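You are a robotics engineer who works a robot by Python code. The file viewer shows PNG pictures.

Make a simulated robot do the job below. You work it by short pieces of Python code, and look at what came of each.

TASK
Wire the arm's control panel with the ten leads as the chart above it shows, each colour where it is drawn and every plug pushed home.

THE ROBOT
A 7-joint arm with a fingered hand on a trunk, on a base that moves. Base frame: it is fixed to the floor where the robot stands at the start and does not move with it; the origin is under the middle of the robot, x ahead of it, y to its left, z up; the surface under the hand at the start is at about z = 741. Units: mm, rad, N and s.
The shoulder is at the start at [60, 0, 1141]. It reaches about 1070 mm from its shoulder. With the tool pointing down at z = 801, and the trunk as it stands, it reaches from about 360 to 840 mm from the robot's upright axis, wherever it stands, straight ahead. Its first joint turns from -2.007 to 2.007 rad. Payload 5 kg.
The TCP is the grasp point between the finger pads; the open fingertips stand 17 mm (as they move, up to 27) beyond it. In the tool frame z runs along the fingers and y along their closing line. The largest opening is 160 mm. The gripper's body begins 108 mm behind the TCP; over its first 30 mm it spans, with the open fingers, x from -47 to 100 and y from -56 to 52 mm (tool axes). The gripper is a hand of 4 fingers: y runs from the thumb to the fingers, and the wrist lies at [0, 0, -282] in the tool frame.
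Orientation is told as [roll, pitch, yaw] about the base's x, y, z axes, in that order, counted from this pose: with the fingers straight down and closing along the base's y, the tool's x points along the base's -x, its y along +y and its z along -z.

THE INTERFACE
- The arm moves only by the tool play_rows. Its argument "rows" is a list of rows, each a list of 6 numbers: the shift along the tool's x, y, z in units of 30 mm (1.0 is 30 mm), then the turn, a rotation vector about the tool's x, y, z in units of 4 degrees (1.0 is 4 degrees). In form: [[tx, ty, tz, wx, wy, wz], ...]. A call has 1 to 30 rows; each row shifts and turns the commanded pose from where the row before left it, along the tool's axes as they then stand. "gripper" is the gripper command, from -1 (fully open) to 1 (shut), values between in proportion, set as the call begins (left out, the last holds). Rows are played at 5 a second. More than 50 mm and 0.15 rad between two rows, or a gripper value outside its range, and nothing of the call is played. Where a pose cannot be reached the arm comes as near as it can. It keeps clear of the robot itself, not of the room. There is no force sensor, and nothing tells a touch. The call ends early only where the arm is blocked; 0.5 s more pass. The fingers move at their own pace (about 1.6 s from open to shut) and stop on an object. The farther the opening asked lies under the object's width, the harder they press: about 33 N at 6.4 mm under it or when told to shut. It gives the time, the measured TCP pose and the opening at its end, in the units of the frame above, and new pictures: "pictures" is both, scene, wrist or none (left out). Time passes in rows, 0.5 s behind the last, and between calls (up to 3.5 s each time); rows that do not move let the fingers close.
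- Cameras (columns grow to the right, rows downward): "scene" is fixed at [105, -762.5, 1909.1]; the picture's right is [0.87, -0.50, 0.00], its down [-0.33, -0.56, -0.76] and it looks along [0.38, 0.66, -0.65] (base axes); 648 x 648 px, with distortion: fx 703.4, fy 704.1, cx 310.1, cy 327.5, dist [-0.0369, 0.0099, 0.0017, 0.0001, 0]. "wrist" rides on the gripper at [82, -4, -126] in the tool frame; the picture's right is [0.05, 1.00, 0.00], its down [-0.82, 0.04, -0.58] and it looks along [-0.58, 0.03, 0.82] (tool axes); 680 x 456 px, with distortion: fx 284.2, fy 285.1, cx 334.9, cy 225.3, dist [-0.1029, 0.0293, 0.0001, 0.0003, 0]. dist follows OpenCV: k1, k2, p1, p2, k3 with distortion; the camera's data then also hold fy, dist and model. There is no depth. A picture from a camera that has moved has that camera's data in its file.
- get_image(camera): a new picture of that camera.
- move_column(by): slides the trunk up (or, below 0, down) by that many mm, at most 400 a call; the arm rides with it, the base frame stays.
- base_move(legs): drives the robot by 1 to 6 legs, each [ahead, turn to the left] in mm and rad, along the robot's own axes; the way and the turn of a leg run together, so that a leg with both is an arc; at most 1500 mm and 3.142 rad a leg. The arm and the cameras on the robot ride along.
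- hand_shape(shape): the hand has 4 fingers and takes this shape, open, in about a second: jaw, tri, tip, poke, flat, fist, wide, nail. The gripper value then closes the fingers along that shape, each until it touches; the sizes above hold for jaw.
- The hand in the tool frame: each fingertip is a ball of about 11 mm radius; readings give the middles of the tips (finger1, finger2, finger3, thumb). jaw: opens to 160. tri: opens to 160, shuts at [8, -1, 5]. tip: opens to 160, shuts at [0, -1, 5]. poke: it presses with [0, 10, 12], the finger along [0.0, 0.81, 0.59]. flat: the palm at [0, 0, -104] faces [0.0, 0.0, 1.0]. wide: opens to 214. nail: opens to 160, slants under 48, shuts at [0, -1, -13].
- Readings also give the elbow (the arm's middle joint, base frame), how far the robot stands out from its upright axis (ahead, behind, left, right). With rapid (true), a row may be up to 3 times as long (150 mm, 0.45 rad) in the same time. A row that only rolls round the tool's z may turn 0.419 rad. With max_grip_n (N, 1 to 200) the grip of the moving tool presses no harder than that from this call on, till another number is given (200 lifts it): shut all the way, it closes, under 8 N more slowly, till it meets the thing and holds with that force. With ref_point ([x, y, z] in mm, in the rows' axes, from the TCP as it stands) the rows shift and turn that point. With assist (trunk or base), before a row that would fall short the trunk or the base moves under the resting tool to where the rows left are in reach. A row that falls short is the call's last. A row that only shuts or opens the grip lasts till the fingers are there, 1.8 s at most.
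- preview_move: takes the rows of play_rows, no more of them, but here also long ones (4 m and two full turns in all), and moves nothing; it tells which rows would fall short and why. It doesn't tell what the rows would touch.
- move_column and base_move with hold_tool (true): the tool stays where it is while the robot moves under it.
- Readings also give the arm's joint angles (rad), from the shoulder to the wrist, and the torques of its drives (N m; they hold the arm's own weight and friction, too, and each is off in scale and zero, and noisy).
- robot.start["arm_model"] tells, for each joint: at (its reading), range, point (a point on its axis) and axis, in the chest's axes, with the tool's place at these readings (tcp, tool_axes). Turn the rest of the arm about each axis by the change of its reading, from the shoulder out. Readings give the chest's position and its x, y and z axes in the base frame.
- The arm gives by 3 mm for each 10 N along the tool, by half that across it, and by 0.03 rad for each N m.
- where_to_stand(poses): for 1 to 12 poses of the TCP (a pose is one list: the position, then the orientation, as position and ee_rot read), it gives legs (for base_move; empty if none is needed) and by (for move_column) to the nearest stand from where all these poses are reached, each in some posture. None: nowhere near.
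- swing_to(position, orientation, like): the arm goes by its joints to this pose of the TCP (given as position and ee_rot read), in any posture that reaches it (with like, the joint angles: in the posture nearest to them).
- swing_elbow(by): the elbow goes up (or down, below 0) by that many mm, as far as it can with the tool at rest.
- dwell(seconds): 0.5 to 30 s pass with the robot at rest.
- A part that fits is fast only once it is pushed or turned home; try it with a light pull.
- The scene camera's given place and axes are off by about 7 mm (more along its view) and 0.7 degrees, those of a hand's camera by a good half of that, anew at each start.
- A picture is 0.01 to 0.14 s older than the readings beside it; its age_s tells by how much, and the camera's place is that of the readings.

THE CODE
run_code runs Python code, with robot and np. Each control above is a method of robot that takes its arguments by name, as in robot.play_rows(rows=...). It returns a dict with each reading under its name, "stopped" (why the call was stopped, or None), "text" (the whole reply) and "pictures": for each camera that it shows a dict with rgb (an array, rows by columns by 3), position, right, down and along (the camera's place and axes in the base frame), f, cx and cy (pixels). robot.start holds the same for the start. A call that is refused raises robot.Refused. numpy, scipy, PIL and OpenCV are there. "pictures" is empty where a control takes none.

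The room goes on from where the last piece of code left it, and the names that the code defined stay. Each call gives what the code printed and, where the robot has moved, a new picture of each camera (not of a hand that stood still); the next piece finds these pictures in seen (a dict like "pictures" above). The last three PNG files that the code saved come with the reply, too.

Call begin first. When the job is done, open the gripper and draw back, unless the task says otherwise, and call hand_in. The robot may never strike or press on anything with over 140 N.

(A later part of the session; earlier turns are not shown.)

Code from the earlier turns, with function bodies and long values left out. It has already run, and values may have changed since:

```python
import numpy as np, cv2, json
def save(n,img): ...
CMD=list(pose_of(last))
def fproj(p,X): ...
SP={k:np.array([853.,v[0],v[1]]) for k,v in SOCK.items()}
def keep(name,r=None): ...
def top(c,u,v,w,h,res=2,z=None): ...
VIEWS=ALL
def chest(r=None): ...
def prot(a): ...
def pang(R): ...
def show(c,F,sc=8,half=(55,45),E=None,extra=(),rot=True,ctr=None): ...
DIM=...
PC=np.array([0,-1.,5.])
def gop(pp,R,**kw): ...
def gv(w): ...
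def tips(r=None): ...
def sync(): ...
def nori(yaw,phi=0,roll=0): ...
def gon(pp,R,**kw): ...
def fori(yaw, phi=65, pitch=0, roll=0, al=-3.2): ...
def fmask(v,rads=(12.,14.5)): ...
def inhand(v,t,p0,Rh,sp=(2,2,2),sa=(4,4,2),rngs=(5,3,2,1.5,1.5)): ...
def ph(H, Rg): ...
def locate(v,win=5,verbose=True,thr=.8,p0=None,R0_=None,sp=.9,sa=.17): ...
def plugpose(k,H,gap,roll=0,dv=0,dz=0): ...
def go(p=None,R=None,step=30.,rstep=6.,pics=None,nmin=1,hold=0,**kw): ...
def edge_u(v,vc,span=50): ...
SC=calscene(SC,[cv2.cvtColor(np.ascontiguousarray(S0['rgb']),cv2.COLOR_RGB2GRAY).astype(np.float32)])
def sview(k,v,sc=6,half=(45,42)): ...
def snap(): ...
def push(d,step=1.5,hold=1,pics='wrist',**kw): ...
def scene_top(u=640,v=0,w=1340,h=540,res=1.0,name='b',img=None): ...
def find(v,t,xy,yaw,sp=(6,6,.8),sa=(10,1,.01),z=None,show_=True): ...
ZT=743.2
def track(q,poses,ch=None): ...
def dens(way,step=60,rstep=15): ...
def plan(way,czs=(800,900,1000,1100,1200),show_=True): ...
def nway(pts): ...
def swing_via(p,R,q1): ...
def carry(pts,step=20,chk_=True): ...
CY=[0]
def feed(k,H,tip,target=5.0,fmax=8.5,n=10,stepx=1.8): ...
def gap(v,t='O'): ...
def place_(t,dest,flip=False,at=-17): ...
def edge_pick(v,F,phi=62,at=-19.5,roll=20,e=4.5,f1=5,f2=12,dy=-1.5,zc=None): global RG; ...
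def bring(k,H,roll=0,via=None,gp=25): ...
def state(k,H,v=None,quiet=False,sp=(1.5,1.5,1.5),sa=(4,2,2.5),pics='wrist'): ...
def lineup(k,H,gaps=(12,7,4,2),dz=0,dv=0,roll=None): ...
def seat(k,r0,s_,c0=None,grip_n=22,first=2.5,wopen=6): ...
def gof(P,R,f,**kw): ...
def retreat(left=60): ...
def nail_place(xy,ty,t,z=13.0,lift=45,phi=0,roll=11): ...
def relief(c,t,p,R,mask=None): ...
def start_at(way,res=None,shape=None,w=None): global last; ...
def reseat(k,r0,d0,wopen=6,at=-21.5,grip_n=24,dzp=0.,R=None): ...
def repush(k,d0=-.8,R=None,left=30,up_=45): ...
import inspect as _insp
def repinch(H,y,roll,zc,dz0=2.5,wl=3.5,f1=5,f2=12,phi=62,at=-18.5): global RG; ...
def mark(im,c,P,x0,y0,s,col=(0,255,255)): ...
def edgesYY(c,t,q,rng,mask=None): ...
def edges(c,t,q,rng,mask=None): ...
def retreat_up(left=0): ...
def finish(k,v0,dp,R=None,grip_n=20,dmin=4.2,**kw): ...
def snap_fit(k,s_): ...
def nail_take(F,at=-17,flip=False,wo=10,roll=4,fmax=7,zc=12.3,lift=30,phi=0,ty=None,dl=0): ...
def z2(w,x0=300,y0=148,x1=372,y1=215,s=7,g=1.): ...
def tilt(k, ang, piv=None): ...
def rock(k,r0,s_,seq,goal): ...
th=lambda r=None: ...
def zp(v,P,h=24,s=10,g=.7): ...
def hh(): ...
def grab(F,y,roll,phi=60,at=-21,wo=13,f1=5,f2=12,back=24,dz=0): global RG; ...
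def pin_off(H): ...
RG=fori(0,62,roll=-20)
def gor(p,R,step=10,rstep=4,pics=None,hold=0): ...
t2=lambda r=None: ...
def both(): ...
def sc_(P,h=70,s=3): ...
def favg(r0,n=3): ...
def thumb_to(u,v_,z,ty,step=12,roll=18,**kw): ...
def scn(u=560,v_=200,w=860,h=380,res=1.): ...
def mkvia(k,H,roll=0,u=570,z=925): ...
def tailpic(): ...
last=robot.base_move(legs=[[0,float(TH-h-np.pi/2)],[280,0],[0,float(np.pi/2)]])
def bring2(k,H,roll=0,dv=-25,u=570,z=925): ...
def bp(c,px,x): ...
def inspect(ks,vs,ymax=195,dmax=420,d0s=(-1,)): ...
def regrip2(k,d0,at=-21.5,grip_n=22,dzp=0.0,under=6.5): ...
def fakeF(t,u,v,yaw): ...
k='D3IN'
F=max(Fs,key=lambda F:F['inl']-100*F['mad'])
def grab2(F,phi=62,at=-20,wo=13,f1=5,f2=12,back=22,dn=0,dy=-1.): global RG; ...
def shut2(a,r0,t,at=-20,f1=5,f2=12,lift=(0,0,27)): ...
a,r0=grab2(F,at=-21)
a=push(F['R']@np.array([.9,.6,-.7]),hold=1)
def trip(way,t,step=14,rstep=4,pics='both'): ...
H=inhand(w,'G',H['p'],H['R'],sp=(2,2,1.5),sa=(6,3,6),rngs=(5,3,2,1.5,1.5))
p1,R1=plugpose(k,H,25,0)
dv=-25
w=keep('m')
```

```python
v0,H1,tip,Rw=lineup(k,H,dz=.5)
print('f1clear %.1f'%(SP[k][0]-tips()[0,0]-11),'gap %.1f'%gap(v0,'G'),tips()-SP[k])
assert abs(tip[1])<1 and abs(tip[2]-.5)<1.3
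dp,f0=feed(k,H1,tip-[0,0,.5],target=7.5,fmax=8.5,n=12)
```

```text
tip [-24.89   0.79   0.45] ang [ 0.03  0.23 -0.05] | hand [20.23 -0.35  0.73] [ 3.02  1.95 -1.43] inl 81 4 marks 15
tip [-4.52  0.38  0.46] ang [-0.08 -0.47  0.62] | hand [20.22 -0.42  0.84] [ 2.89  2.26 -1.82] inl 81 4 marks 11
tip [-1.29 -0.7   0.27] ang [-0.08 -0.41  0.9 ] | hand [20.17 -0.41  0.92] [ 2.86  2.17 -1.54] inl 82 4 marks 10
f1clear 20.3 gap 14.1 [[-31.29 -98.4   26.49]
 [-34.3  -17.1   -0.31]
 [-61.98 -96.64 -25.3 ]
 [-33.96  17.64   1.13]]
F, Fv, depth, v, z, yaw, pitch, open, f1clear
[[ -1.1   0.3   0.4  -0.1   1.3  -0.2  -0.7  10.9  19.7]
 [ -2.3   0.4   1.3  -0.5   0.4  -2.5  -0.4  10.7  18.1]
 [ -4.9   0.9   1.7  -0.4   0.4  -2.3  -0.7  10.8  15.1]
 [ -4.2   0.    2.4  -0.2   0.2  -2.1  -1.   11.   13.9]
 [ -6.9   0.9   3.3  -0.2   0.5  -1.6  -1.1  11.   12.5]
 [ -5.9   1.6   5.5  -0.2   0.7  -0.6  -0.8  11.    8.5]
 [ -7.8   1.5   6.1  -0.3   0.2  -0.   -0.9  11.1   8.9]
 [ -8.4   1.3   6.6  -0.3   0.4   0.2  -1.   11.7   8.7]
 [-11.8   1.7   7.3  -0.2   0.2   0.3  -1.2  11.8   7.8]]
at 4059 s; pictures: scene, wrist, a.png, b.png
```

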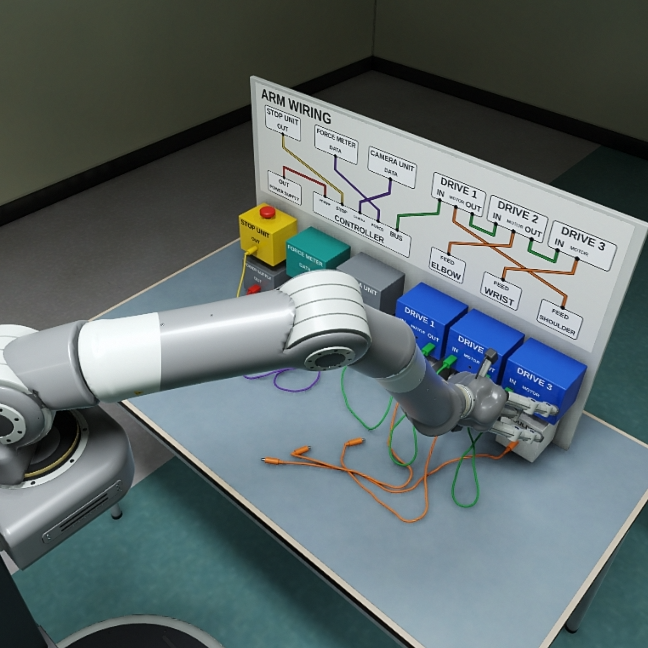

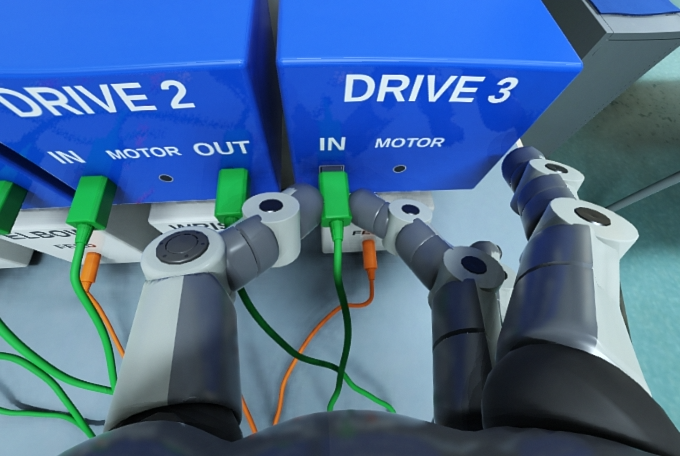

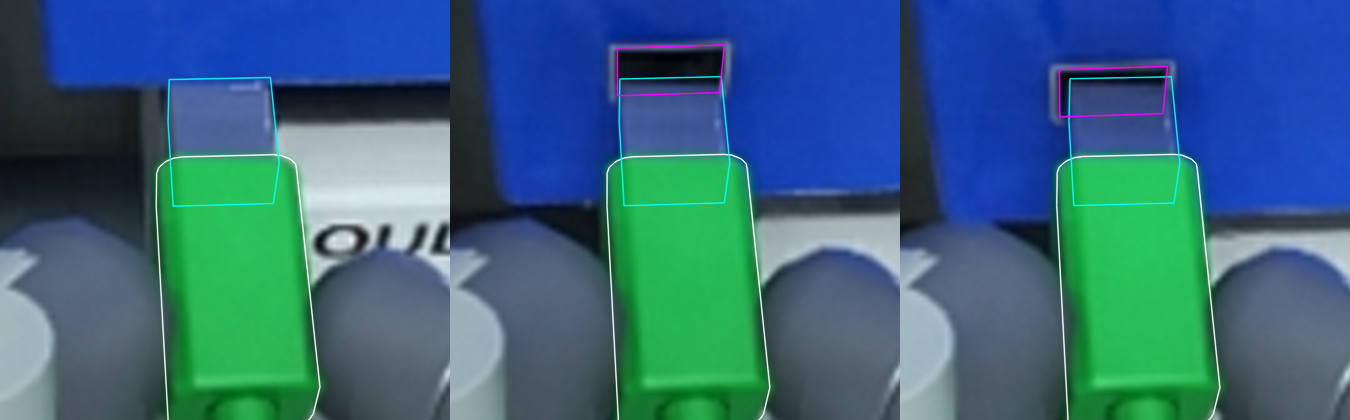

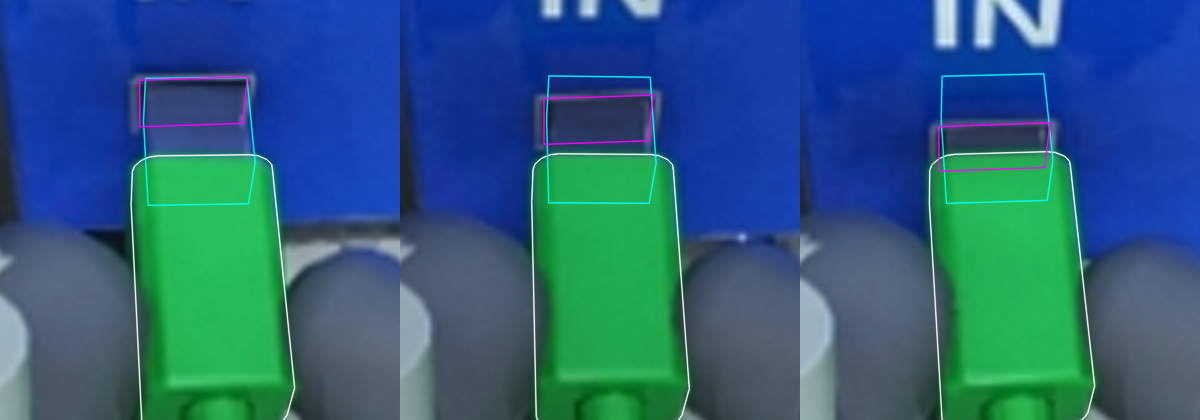

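```python
r1,c0=reseat(k,v0['r'],dp-12,wopen=5,at=-23,R=fori(-3.5,62,roll=3))
```

```text
D3IN seat [-4.64 -0.31  0.17] ang [ 0.82 -0.19  1.17] inl 139 marks 9 | pinch [-26.    -0.43   1.69]
F(3) seat yaw pitch pinch inl
[[ -7.1   1.3  -0.2  -4.5   1.2   1.  -26.2  78. ]
 [ -9.5   0.9  -0.3  -3.9   1.2   0.6 -25.3  77. ]
 [ -9.6   0.8   1.6  -0.1   0.8   1.2 -21.5  77. ]
 [-13.6   0.3   1.4   0.3   0.1   0.8 -20.8  78. ]
 [-17.1  -0.    1.4   0.3   0.    0.8 -20.2  77. ]
 [-21.4   1.1   2.1   0.3   0.1   0.8 -19.5  77. ]]
f1clear 11.2 gap 13.7
eased [-7.98  2.86  1.31]
D3IN seat [ 0.38 -0.19  0.19] ang [0.08 0.78 0.97] inl 99 marks 9 | pinch [-22.27   0.99  -0.59]
at 4076 s; pictures: scene, wrist, c.png
```

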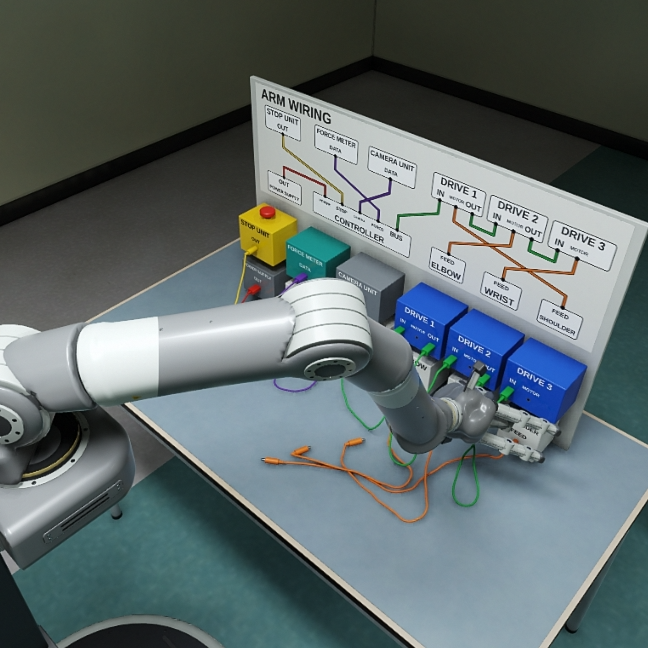

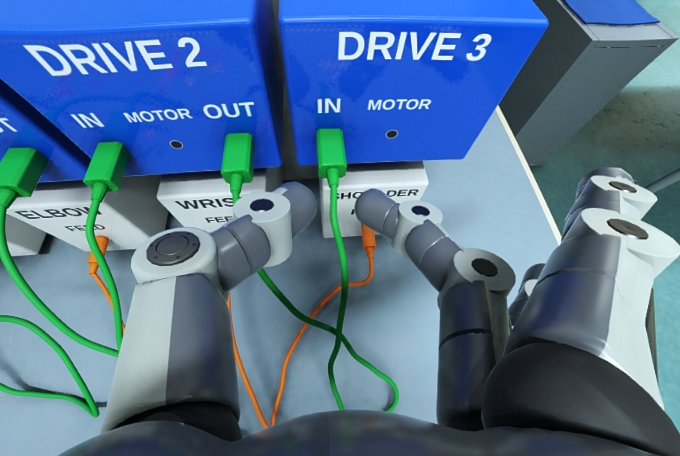

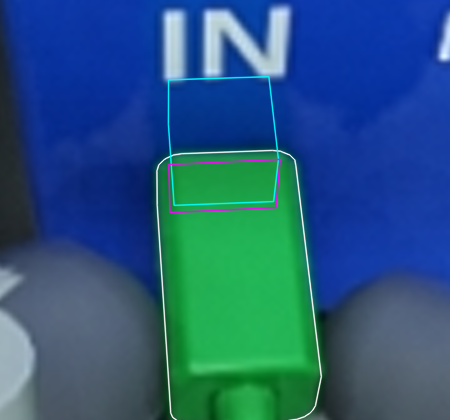

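```python
retreat_up();va=snap()
gop([700,-250,985],fori(0,48),step=20,hold=1);vb=snap()
gop([600,-120,1010],fori(0,15),step=20,hold=1,gripper=gv(90));vc=snap()
out,ims=inspect(['D1IN','D1OUT','D2IN','D2OUT','D3IN','ELB','WRI','SHO'],[va,vb])
scene_top(640,-230,700,540,1.7)
save('a',top(vc['cam'],640,-220,520,480,2))
```

```text
D1IN seat [-0.11 -0.24  0.41] ang [ 0.15 -0.5   2.24] views 2 inl 196 / 202 sd 0.12
D1OUT seat [ 0.28  0.3  -0.11] ang [ 0.52 -0.7   1.91] views 2 inl 188 / 189 sd 0.13
D2IN seat [-0.23 -0.17  0.41] ang [ 0.14 -0.92  0.61] views 2 inl 180 / 182 sd 0.13
D2OUT seat [-0.51  0.13  0.79] ang [0.75 0.22 1.32] views 2 inl 150 / 178 sd 0.16
D3IN seat [ 0.18 -0.18  0.14] ang [ 0.16 -0.59  0.84] views 2 inl 171 / 175 sd 0.15
ELB seat [-0.22  0.21  0.01] ang [ 0.47 -0.65  0.11] views 1 inl 54 / 55 sd 0.45
WRI seat [-0.58  0.13  0.06] ang [-0.48 -0.15  0.05] views 2 inl 109 / 111 sd 0.22
SHO seat [-0.58  0.11 -0.02] ang [-1.68 -0.43  0.03] views 1 inl 55 / 55 sd 0.44
at 4084 s; pictures: scene, wrist, b.png, a.png
```

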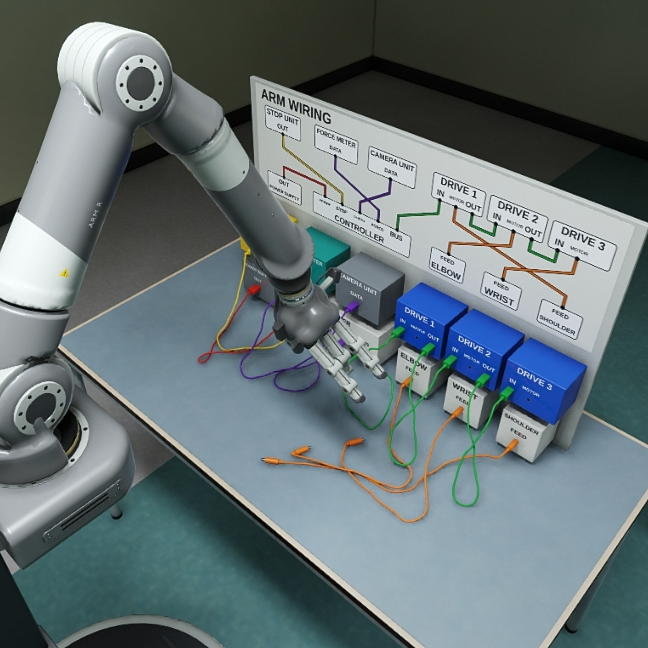

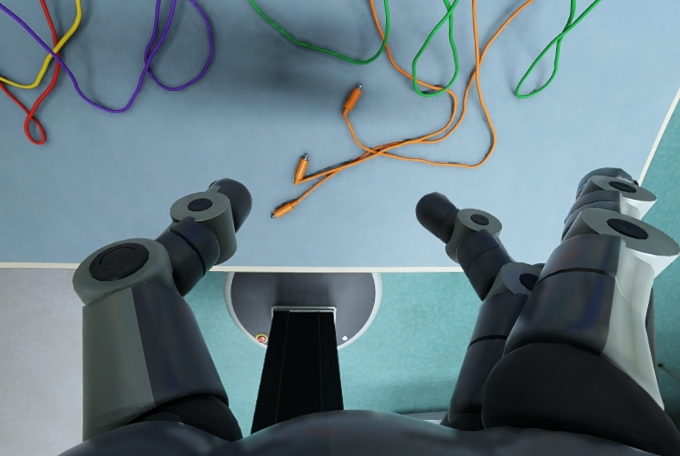

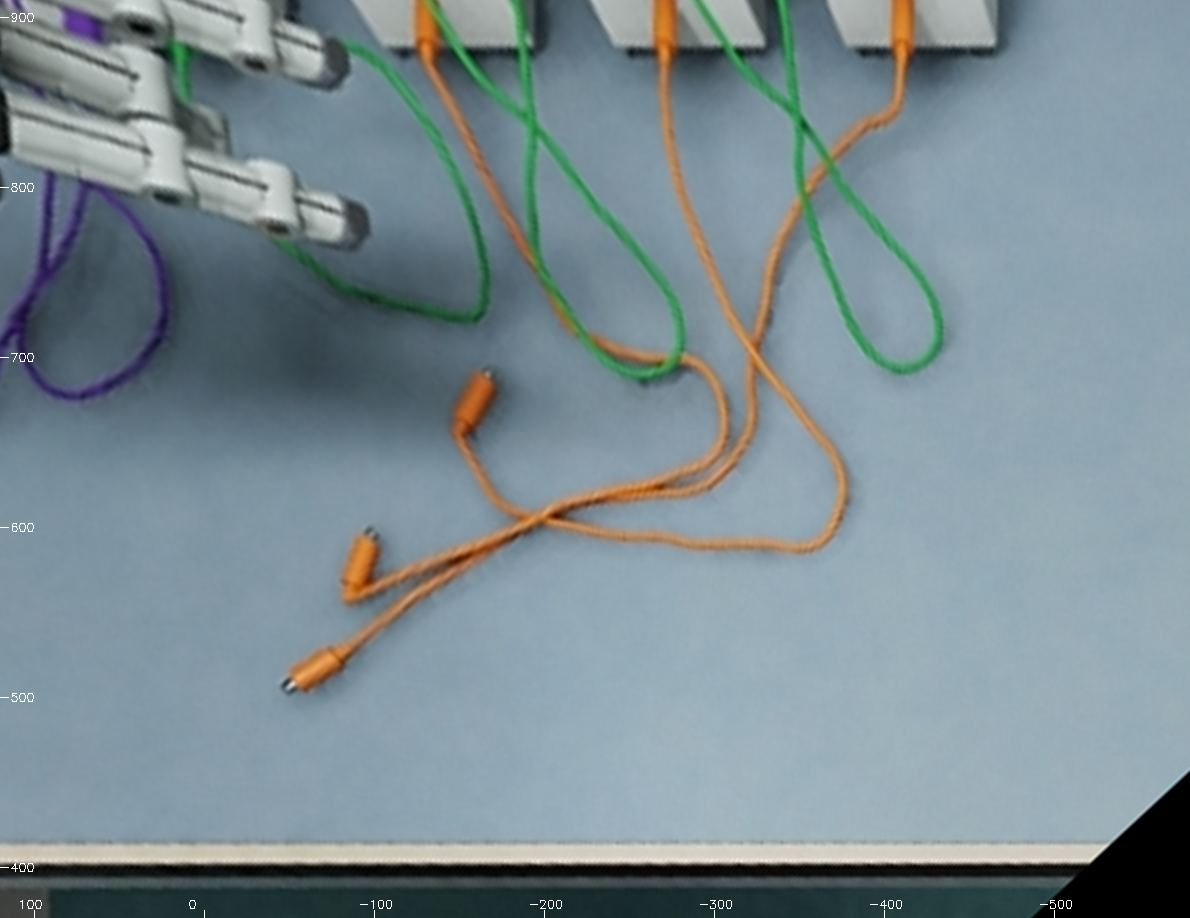

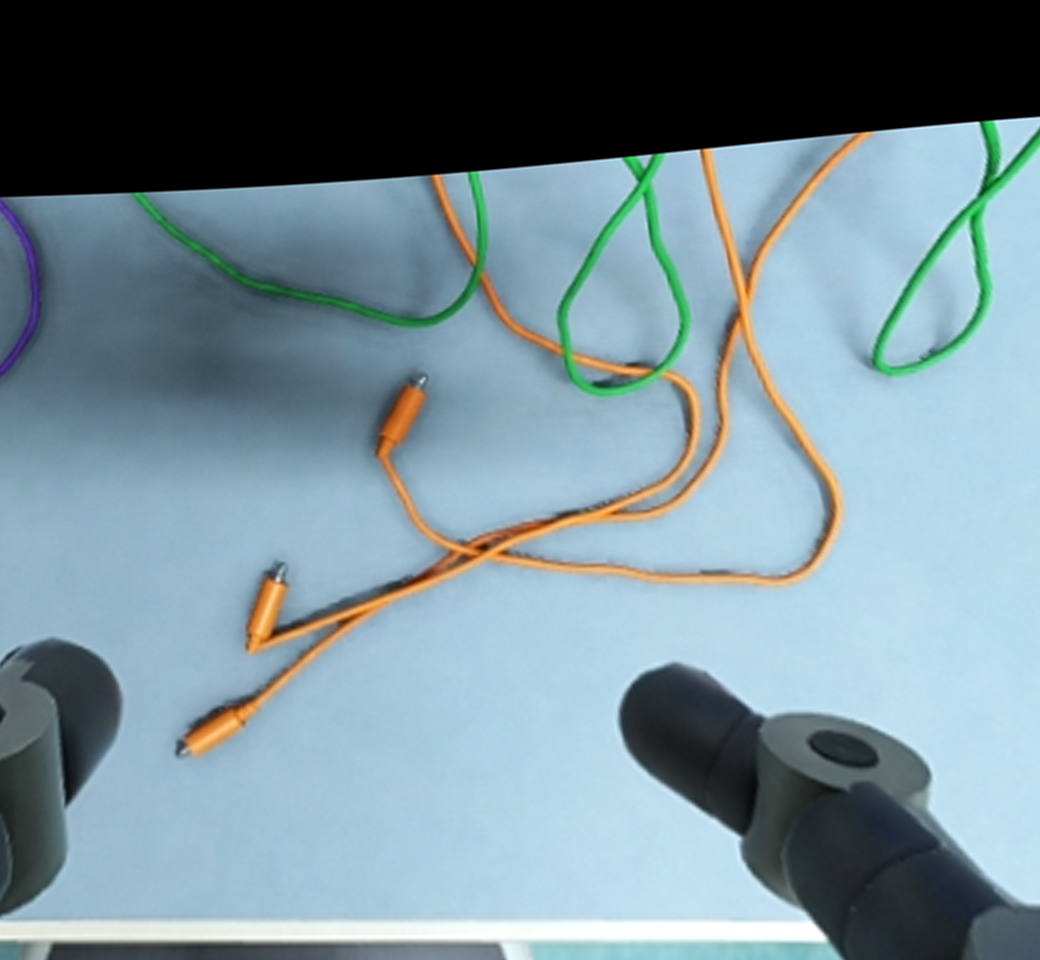

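```python
def fway2(F,k,roll,phi=62):
    y=pang(F['R'])[0];c=F['p']-21*F['R'][:,0];R=fori(y,phi,roll=-20);S=SP[k]
    W_=[(np.r_[c[:2],900.],R),(np.r_[c[:2],ZT+6],R),(np.r_[c[:2],ZT+90],R),(np.array([520,(c[1]+S[1])/2,920]),fori(y/2,phi,roll=-20)),
        (S+[-240,0,25],fori(0,phi,roll=(roll-20)/2)),(S+[-150,-10,15],fori(0,phi,roll=roll)),(S+[-20,0,0],fori(0,phi,roll=roll))]
    return [(p-R@PC,R) for p,R in W_]
for kk,vv,rr in [('D2M',0,-70),('D2M',-200,-70),('D3M',-100,20),('D3M',-100,-70),('D1M',-220,-70)]:
    print(kk,vv,rr);res=plan(fway2(fakeF('O',419,vv,100),kk,rr),(1100,1200,1300,1370))
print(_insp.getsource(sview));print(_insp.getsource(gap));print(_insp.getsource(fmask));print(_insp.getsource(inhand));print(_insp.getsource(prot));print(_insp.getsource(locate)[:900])
```

```text
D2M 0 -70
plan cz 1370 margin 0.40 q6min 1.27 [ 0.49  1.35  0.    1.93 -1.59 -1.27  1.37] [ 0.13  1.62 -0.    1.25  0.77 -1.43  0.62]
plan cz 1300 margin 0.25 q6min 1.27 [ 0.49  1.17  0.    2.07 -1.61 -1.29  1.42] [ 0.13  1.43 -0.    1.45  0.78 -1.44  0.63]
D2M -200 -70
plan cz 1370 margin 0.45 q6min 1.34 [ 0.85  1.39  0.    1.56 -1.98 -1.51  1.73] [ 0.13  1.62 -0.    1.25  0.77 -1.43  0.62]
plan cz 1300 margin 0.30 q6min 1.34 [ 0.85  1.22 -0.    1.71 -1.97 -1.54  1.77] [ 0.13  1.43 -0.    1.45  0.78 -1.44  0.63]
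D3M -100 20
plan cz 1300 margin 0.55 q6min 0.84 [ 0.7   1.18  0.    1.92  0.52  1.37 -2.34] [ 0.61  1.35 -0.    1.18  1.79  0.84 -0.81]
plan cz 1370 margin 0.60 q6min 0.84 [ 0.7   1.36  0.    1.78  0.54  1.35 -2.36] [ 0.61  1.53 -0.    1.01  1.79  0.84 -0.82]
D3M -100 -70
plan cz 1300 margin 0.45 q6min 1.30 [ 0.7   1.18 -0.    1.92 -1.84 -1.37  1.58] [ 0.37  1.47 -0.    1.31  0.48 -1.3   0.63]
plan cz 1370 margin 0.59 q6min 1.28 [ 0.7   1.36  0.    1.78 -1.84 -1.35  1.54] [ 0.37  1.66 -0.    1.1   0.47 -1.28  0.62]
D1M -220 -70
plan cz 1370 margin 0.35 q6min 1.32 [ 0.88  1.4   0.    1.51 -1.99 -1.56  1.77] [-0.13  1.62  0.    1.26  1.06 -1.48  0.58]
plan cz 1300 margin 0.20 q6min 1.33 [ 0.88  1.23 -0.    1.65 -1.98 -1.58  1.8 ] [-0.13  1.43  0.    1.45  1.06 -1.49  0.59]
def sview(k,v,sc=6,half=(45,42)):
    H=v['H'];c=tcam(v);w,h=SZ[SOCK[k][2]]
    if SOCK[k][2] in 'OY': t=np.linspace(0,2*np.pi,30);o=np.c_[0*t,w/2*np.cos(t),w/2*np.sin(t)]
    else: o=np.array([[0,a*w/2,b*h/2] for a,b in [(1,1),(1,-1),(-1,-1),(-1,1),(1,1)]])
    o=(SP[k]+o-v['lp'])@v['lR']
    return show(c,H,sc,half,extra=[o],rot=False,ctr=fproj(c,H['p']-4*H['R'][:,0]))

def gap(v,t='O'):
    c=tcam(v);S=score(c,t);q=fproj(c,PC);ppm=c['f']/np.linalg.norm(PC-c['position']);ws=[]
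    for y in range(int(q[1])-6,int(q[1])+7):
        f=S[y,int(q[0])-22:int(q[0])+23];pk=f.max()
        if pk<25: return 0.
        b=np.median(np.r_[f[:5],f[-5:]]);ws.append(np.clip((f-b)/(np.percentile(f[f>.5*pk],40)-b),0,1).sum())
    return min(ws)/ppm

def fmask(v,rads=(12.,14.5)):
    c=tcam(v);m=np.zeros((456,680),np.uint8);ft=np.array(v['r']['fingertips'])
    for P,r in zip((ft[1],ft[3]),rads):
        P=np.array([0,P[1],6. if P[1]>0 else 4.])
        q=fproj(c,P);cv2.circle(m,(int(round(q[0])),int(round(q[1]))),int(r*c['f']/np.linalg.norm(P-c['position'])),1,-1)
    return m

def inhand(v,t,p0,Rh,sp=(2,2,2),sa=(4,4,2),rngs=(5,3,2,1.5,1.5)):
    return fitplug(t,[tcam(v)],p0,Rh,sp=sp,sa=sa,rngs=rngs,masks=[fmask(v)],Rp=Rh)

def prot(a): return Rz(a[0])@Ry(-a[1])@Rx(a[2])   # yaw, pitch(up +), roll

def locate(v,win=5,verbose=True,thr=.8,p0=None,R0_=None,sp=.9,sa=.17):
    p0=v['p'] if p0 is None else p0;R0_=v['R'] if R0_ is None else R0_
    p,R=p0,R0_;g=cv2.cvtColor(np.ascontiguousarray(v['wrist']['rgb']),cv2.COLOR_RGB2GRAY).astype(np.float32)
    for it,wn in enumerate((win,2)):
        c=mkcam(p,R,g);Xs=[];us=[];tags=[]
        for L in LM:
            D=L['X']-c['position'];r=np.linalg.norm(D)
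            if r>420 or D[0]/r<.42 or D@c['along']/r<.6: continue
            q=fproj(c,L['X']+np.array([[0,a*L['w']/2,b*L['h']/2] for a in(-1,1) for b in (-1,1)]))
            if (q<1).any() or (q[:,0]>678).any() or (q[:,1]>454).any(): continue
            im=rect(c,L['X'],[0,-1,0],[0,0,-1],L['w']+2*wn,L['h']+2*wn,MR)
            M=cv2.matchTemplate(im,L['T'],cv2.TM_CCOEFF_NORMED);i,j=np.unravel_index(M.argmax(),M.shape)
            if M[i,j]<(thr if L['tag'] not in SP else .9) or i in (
at 4084 s; pictures: none, as the robot has not moved
```

```python
k='D2M';S=SP[k]
gop([620,-260,980],fori(0,62,roll=-20),step=20,gripper=gv(12))
last=robot.move_column(by=float(1370-last['chest position'][2]),hold_tool=True);sync()
gop(S+[-190,-10,15],fori(0,62,roll=-70),step=15,hold=2,pics='wrist');d1=keep('dry')
gop(S+[-130,-5,10],fori(0,62,roll=-70),step=12,hold=2,pics='both');d2=keep('dry')
locate(d1);locate(d2);print(last['joint angles'],tips()-S)
save('a',d1['wrist']['rgb'])
```

```text
loc n 8 res 0.02/0.10 dp [ 0.4  -0.48  0.86] dR [-0.04 -0.09  0.  ] sd [0.23 0.28 0.34]
loc n 13 res 0.03/0.16 dp [0.19 0.14 0.76] dR [-0.   -0.1  -0.04] sd [0.14 0.11 0.15]
[0.028, 1.527, -0.15, 1.644, 0.937, -1.716, 0.988] [[-140.79  -11.32  141.19]
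 [-131.68  -11.29   25.85]
 [-166.76  -62.18  120.31]
 [-131.57   -0.45   -6.1 ]]
at 4093 s; pictures: scene, wrist, a.png
```

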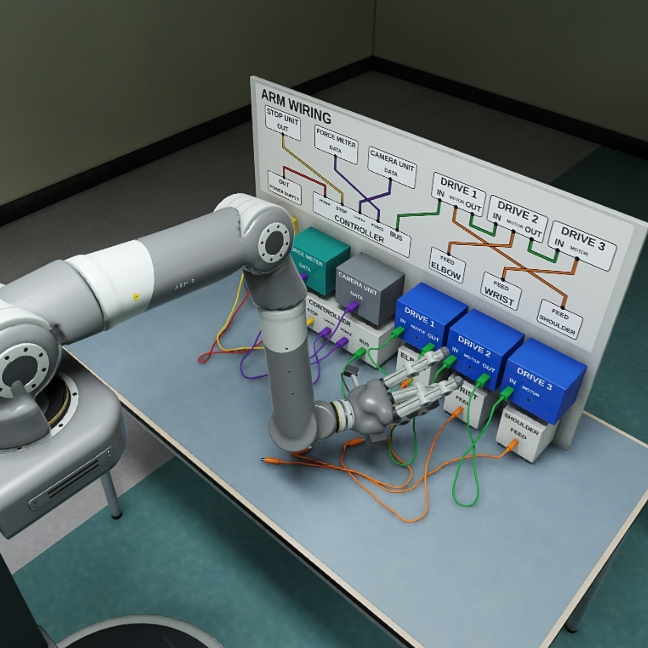

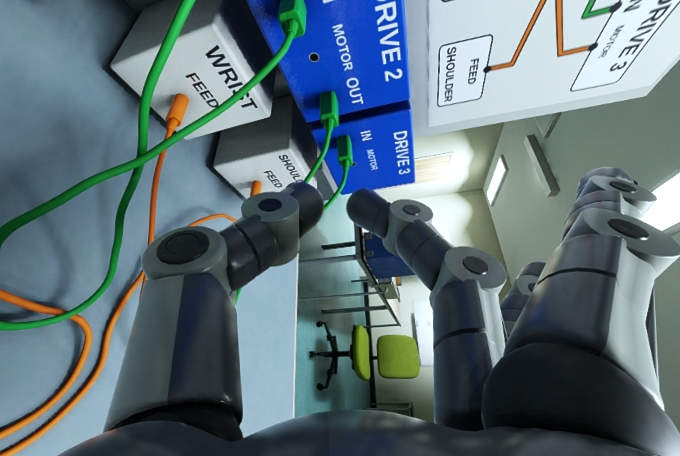

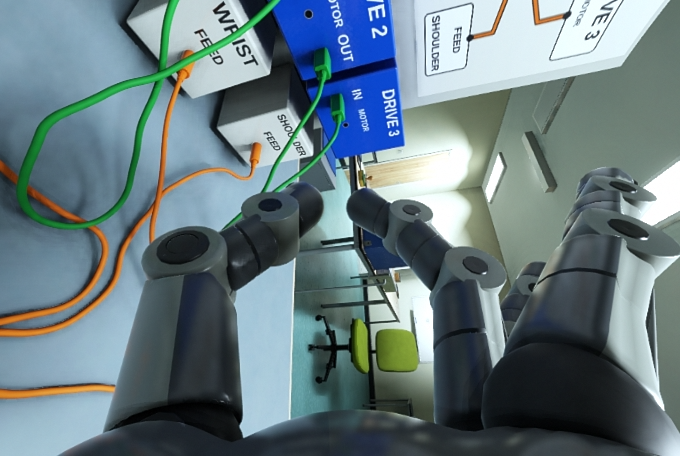

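```python
from scipy.ndimage import distance_transform_edt,map_coordinates
def cmask(img,col):
    a=img.astype(float);r,g,b=a[...,0],a[...,1],a[...,2]
    if col=='G': return (g>1.6*r+8)&(g>1.45*b)&(g>35)
    return (r>1.35*g)&(r>2.2*b)&(r>70)
def trace(k0,cams,col='G',n=16,ds=12.,d0=None,P0=None):
    DT=[distance_transform_edt(~cmask(c['rgb'],col))-distance_transform_edt(cmask(c['rgb'],col)) for c in cams]
    P=SP[k0]+[-38,0,-.5] if P0 is None else P0;d=np.array([-1.,0,-.1]) if d0 is None else d0;d/=np.linalg.norm(d)
    beam=[(0.,[P],d)];g=np.radians(np.arange(-36,37,4.5));A,B=[x.ravel() for x in np.meshgrid(g,g)]
    for i in range(n):
        nb=[]
        for c0,pts,d in beam:
            e1=np.cross(d,[0,1,0]);e1/=np.linalg.norm(e1);e2=np.cross(d,e1)
            D=d+np.tan(A)[:,None]*e1+np.tan(B)[:,None]*e2;D/=np.linalg.norm(D,axis=1)[:,None];Q=pts[-1]+ds*D
            cost=6*(A**2+B**2)+np.where(Q[:,2]<ZT,50,0)
            for c,T in zip(cams,DT):
                q=fproj(c,Q);ok=(q[:,0]>0)&(q[:,1]>0)&(q[:,0]<T.shape[1]-1)&(q[:,1]<T.shape[0]-1)
                cost=cost+np.where(ok,np.clip(map_coordinates(T,[q[:,1],q[:,0]],order=1,mode='nearest'),-3,4),1.5)
            for j in np.argsort(cost)[:12]: nb.append((c0+cost[j],pts+[Q[j]],D[j]))
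        nb.sort(key=lambda x:x[0]);beam=nb[:40]
    return np.array(beam[0][1])
sc=dict(SC,rgb=vc['scene']['rgb']) if 'scene' in vc else None
cams=[va['cam'],vb['cam'],d1['cam'],d2['cam']]
CB={}
for k0 in ['D1IN','D1OUT','D2IN','D2OUT','D3IN']:
    CB[k0]=trace(k0,cams);print(k0);print(np.round(CB[k0]-SP[k0]).astype(int).T)
ims=[]
for c in cams:
    im=np.ascontiguousarray(c['rgb']).copy()
    for k0 in CB:
        for q in fproj(c,CB[k0]): cv2.circle(im,(int(np.clip(q[0],-99,999)),int(np.clip(q[1],-99,999))),2,(255,0,255),-1)
    ims.append(im)
save('a',np.vstack([np.hstack(ims[:2]),np.hstack(ims[2:])]))
```

```text
D1IN
[[ -38  -50  -60  -69  -73  -75  -73  -70  -64  -57  -49  -42  -35  -29  -25  -21  -18]
 [   0    0    2    7   17   28   37   46   54   59   64   69   76   83   83   85   87]
 [   0   -3   -8  -15  -19  -25  -32  -39  -46  -54  -62  -70  -77  -85  -96 -108 -119]]
D1OUT
[[ -38  -50  -60  -70  -79  -87  -95 -102 -108 -112 -117 -122 -127 -133 -139 -144 -150]
 [   0   -1   -3   -5  -11  -13  -18  -23  -29  -38  -47  -52  -57  -62  -69  -77  -83]
 [   0   -4   -9  -15  -21  -29  -37  -45  -54  -61  -68  -77  -87  -96 -104 -112 -120]]
D2IN
[[ -38  -50  -60  -69  -76  -85  -93 -102 -110 -118 -122 -127 -133 -139 -145 -150 -156]
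 [   0    1    1   -1   -2   -1    1    3    6    8    3   -2   -8  -14  -21  -28  -35]
 [   0   -2   -7  -16  -25  -33  -42  -50  -58  -67  -77  -87  -96 -104 -111 -120 -128]]
D2OUT
[[ -38  -50  -60  -70  -77  -83  -89  -95  -99 -103 -106 -110 -116 -120 -122 -124 -126]
 [   0   -1   -4   -6  -11  -16  -22  -27  -34  -42  -50  -57  -62  -66  -70  -75  -79]
 [   0   -3   -8  -15  -23  -32  -41  -50  -59  -66  -75  -83  -93 -103 -115 -125 -136]]
D3IN
[[ -38  -50  -60  -69  -77  -84  -93 -100 -107 -114 -121 -128 -136 -142 -146 -150 -153]
 [   0    1    0   -2   -4   -4   -3   -1    0    1    4    7    7    6    5    3    1]
 [   0   -3   -8  -16  -25  -35  -43  -52  -62  -72  -81  -90  -99 -110 -121 -132 -144]]
at 4093 s; pictures: a.png
```

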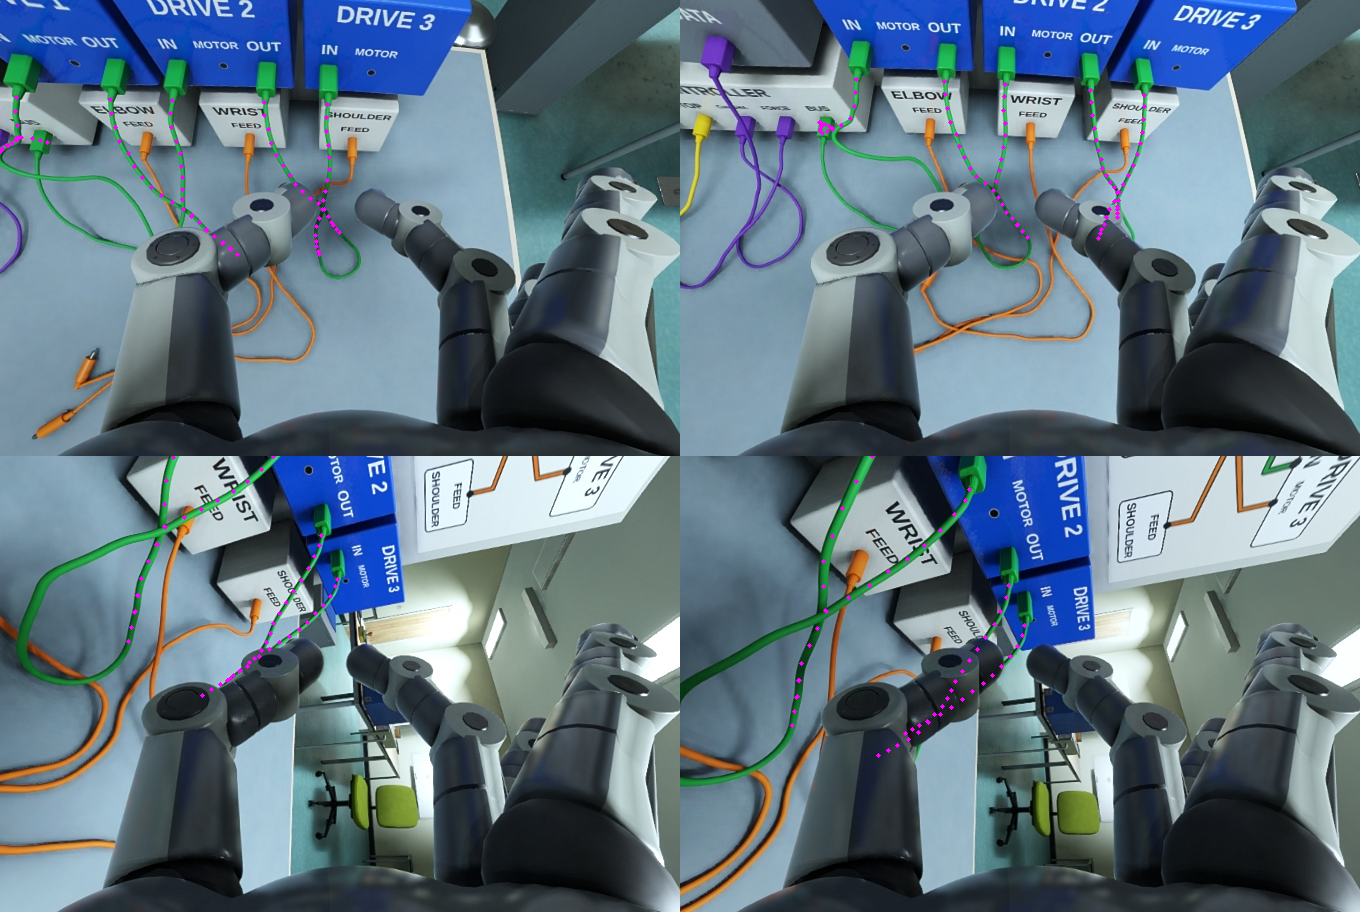

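```python
gop(S+[-230,0,50],fori(0,62,roll=-40),step=15);gop([600,-230,1000],fori(0,45,roll=0),step=20)
pts=[(577,-95,170,168),(577,-95,12,168),(560,-90,100,180),(480,-60,100,260),(435,80,70,320),(428,180,55,360),(425,100,40,300),(419,60,32,275)]
way=nway(pts);res=plan(way,(900,1000,1100))
start_at(way,res,'nail',DIM['O'][1]+12)
gon([577,-95,ZT+50],nori(168),pics='both',hold=2,gripper=gv(DIM['O'][1]+12));v=keep('pre')
F=find(v,'O',(592,-98),-12)
save('a',show(v['cam'],F,6,(60,60),E=F['E'][0]))
```

```text
plan cz 900 margin 0.29 q6min 0.95 [ 0.01  0.2  -0.    1.7  -0.43  1.47  1.33] [-0.41  0.05 -0.    2.28 -0.25  0.95  0.06]
plan cz 1000 margin 0.22 q6min 0.61 [ 0.01  0.29 -0.    1.85 -0.32  1.18  1.43] [-0.41  0.26 -0.    2.35 -0.16  0.61  0.15]
swing [0.012, 0.195, -0.009, 1.696, -0.424, 1.48, 1.318] chest 896.6
O p [590.73 -97.88 749.07] ang [-19.76  -0.29   0.  ] dim [27.9 12.  12.   0.7] n 99 98 mad 0.15 sd [0.26 0.08 0.59 0.22 0.88 0.01]
at 4114 s; pictures: scene, wrist, a.png
```

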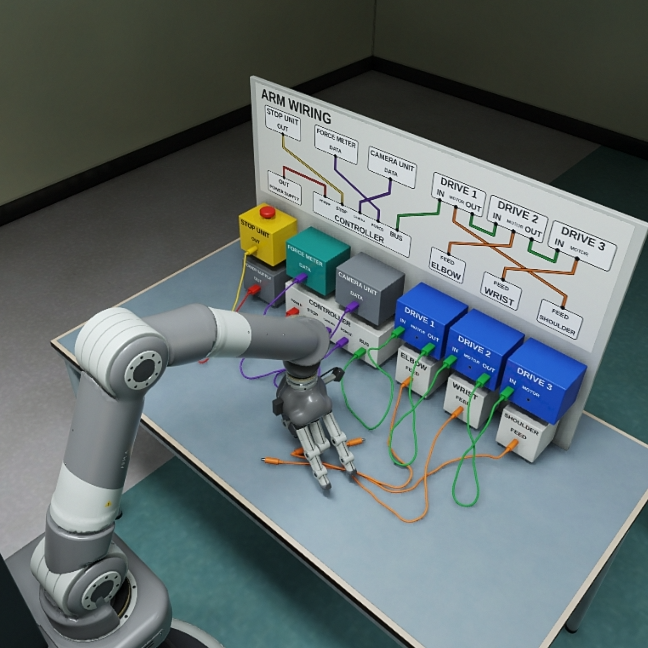

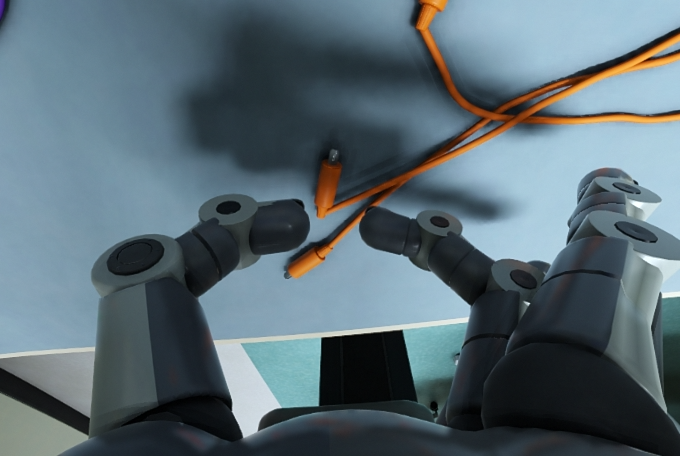

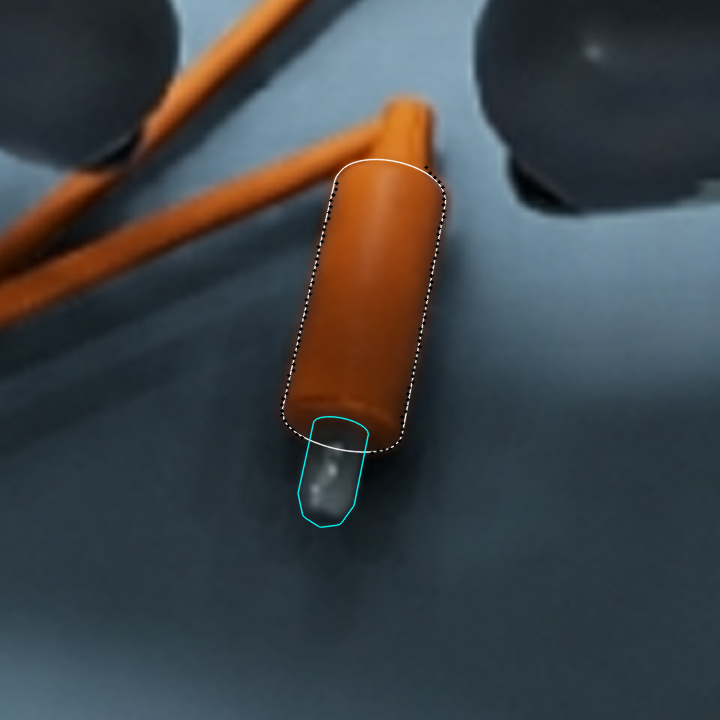

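```python
nail_take(F,at=-14.5,flip=True,wo=10,roll=4,fmax=7,zc=10.8)
CY[0]=160.2
```

```text
down 11.9 [ 0.41 -0.03  1.65] tips [23.86 12.98 23.1  11.17]
shut 8.7
up 8.7
at 4124 s; pictures: scene, wrist, a.png
```

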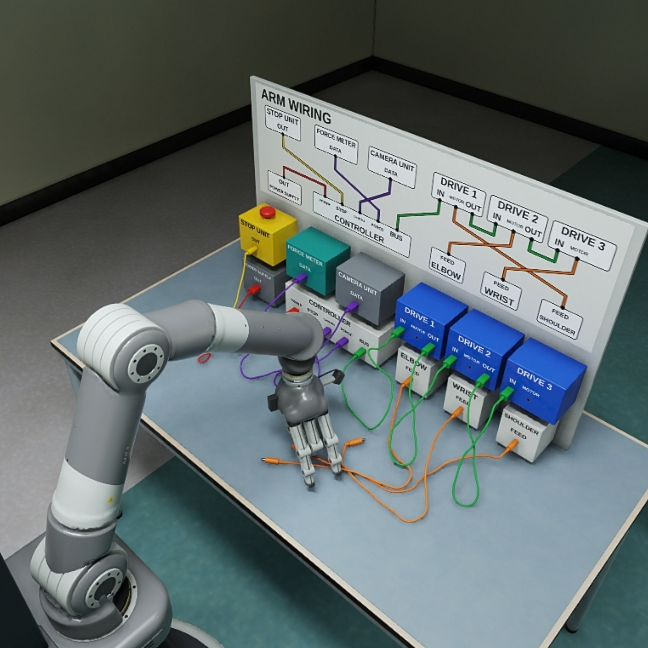

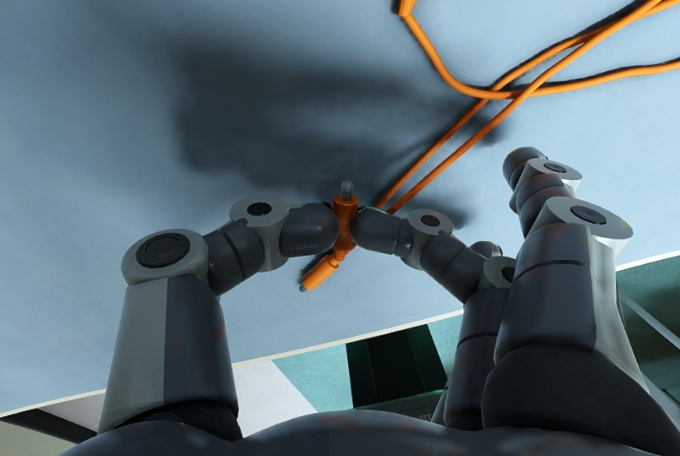

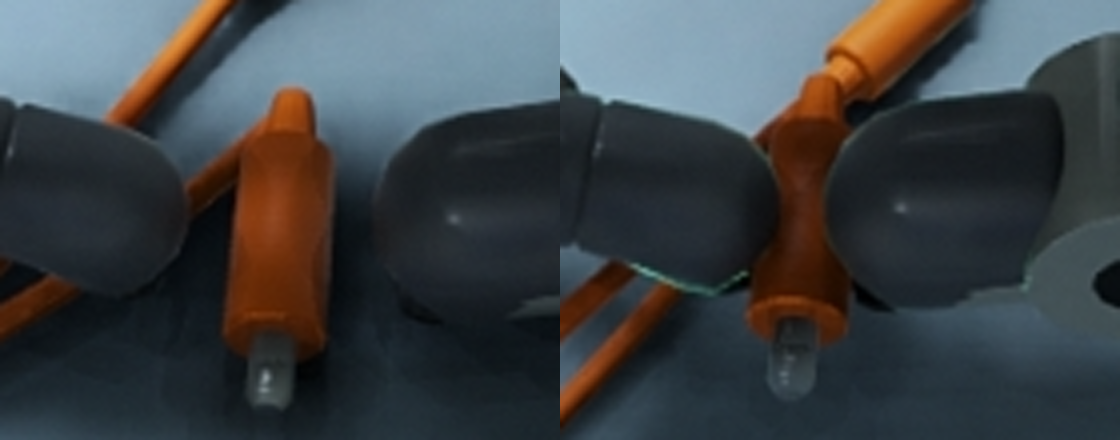

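```python
carry([None,(565,-85,75,172),(500,-50,80,250),(455,30,70,290)],step=12)
go(pics='both',hold=1)
scene_top(640,-100,760,540,1.4)
```

```text
margin 0.35 q6 1.10
carried [-0.052, 0.04, 0.26, 2.161, -0.319, 1.103, -0.332] 8.7
at 4131 s; pictures: scene, wrist, b.png
```

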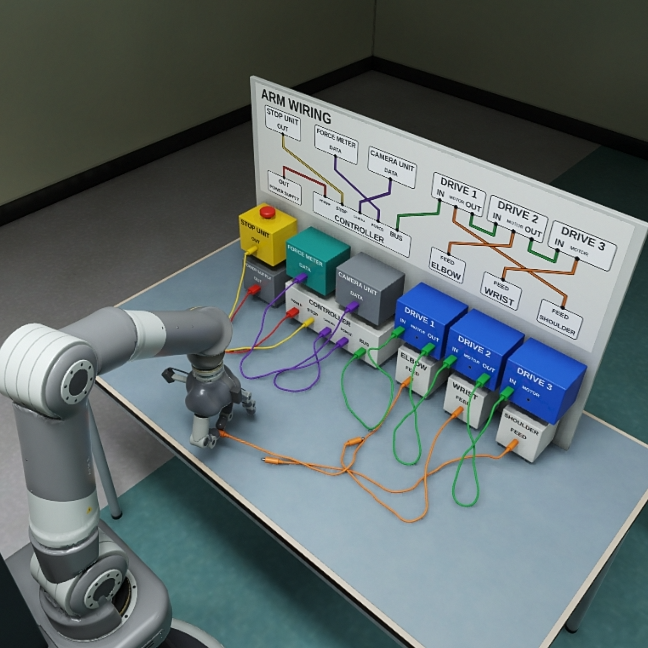

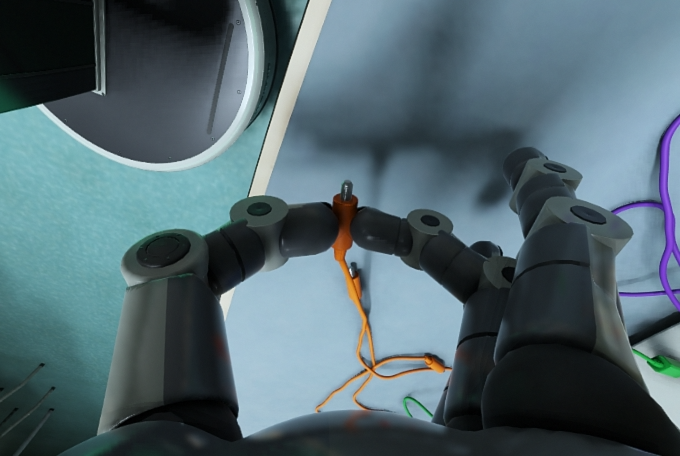

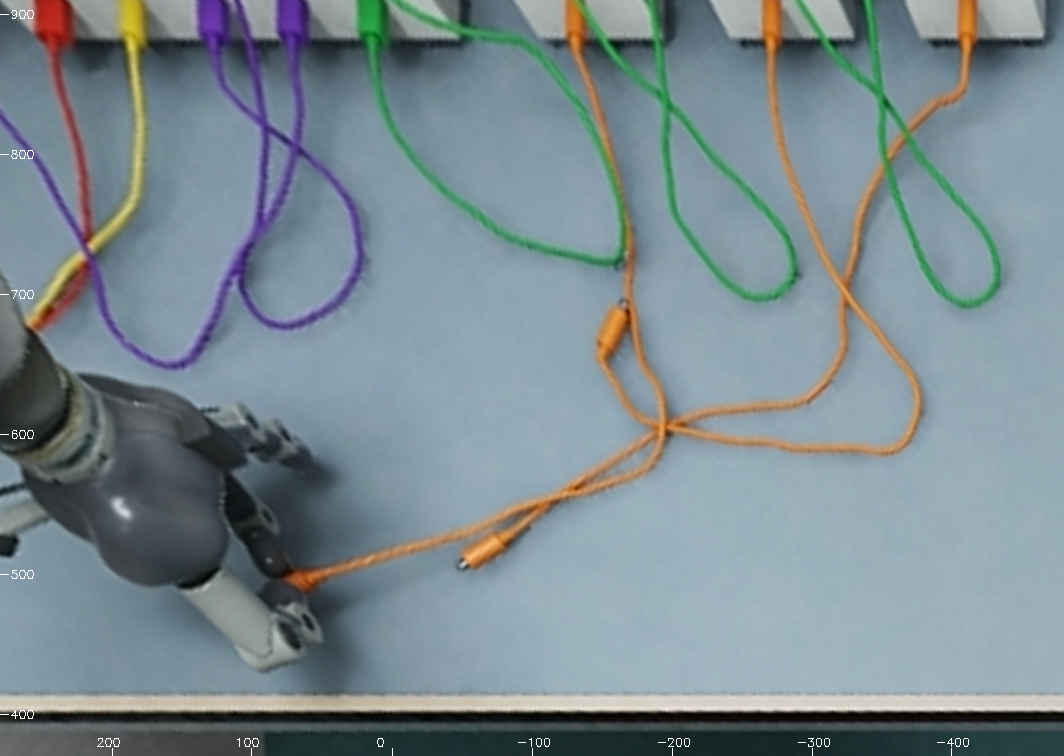

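```python
carry([None,(428,25,45,280),(419,55,32,277)],step=10)
F=place_('O',(418,62,277),flip=True,at=-14.5)
```

```text
margin 0.29 q6 0.96
carried [-0.103, 0.037, 0.298, 2.281, -0.276, 0.96, 0.035] 8.7
O p [423.18  74.53 748.86] ang [97.31  0.05 -0.  ] dim [27.9 12.  12.   0.7] n 100 99 mad 0.08 sd [0.16 0.28 0.59 0.25 0.84 0.01]
e0 20.1
at 4140 s; pictures: scene, wrist, b.png
```

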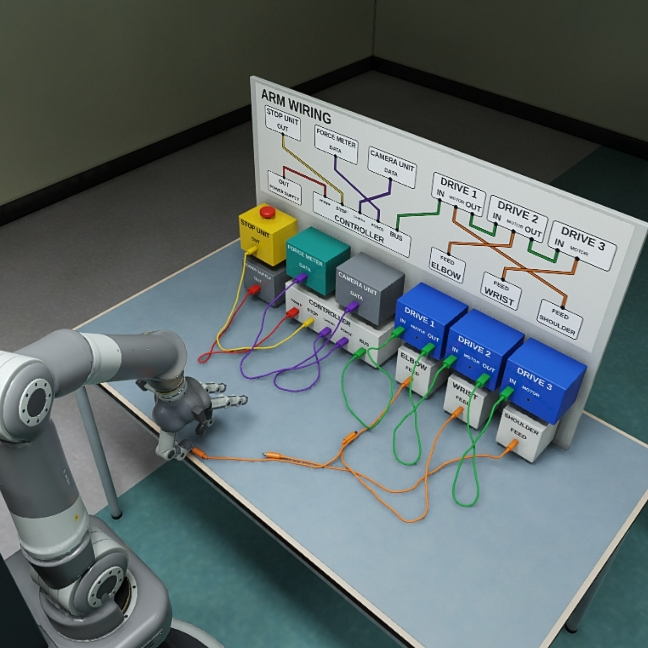

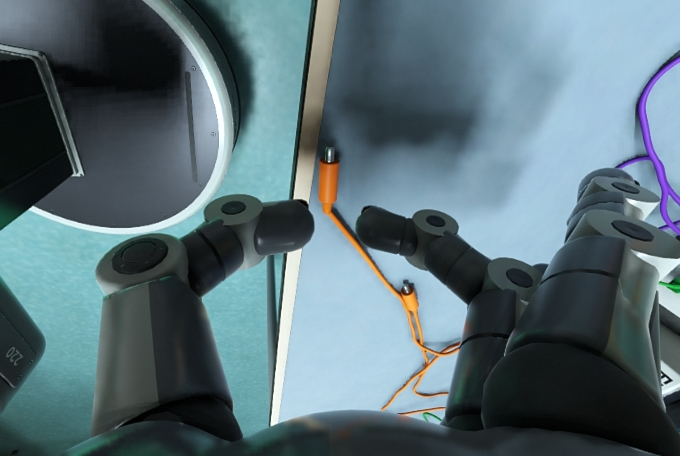

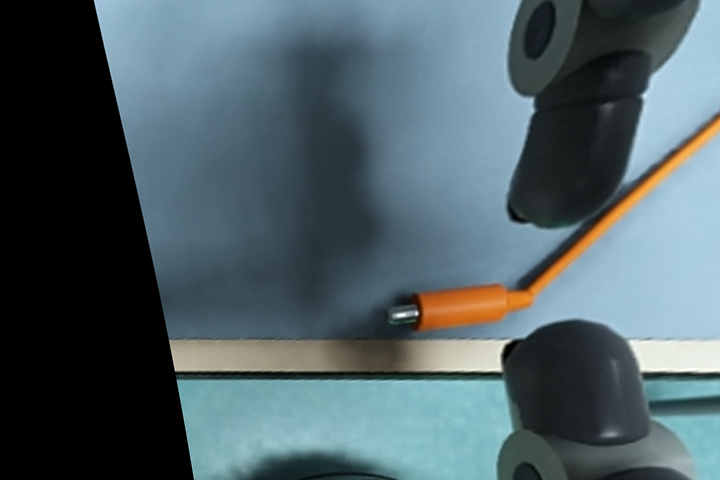

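```python
print(edge_u(VIEWS[-1],100,30))
nail_take(F,at=-15,flip=True,wo=10,roll=5,fmax=7,zc=10.8,lift=14)
CY[0]=277
F=place_('O',(412.5,64,275),flip=True,at=-15)
print(edge_u(VIEWS[-1],100,30))
```

```text
(np.float64(415.75), np.float64(404.5833333333333))
down 10.3 [ 0.59  0.58 -0.79] tips [23.13 11.06 24.13  8.8 ]
shut 4.2
up 2.2
O p [403.49  73.43 748.19] ang [107.29   0.49   0.  ] dim [27.9 12.  12.   0.7] n 97 97 mad 0.19 sd [0.12 0.31 0.62 0.22 0.84 0.01]
e0 3.8
(np.float64(416.25), np.float64(405.0833333333333))
at 4154 s; pictures: scene, wrist, a.png, b.png
```

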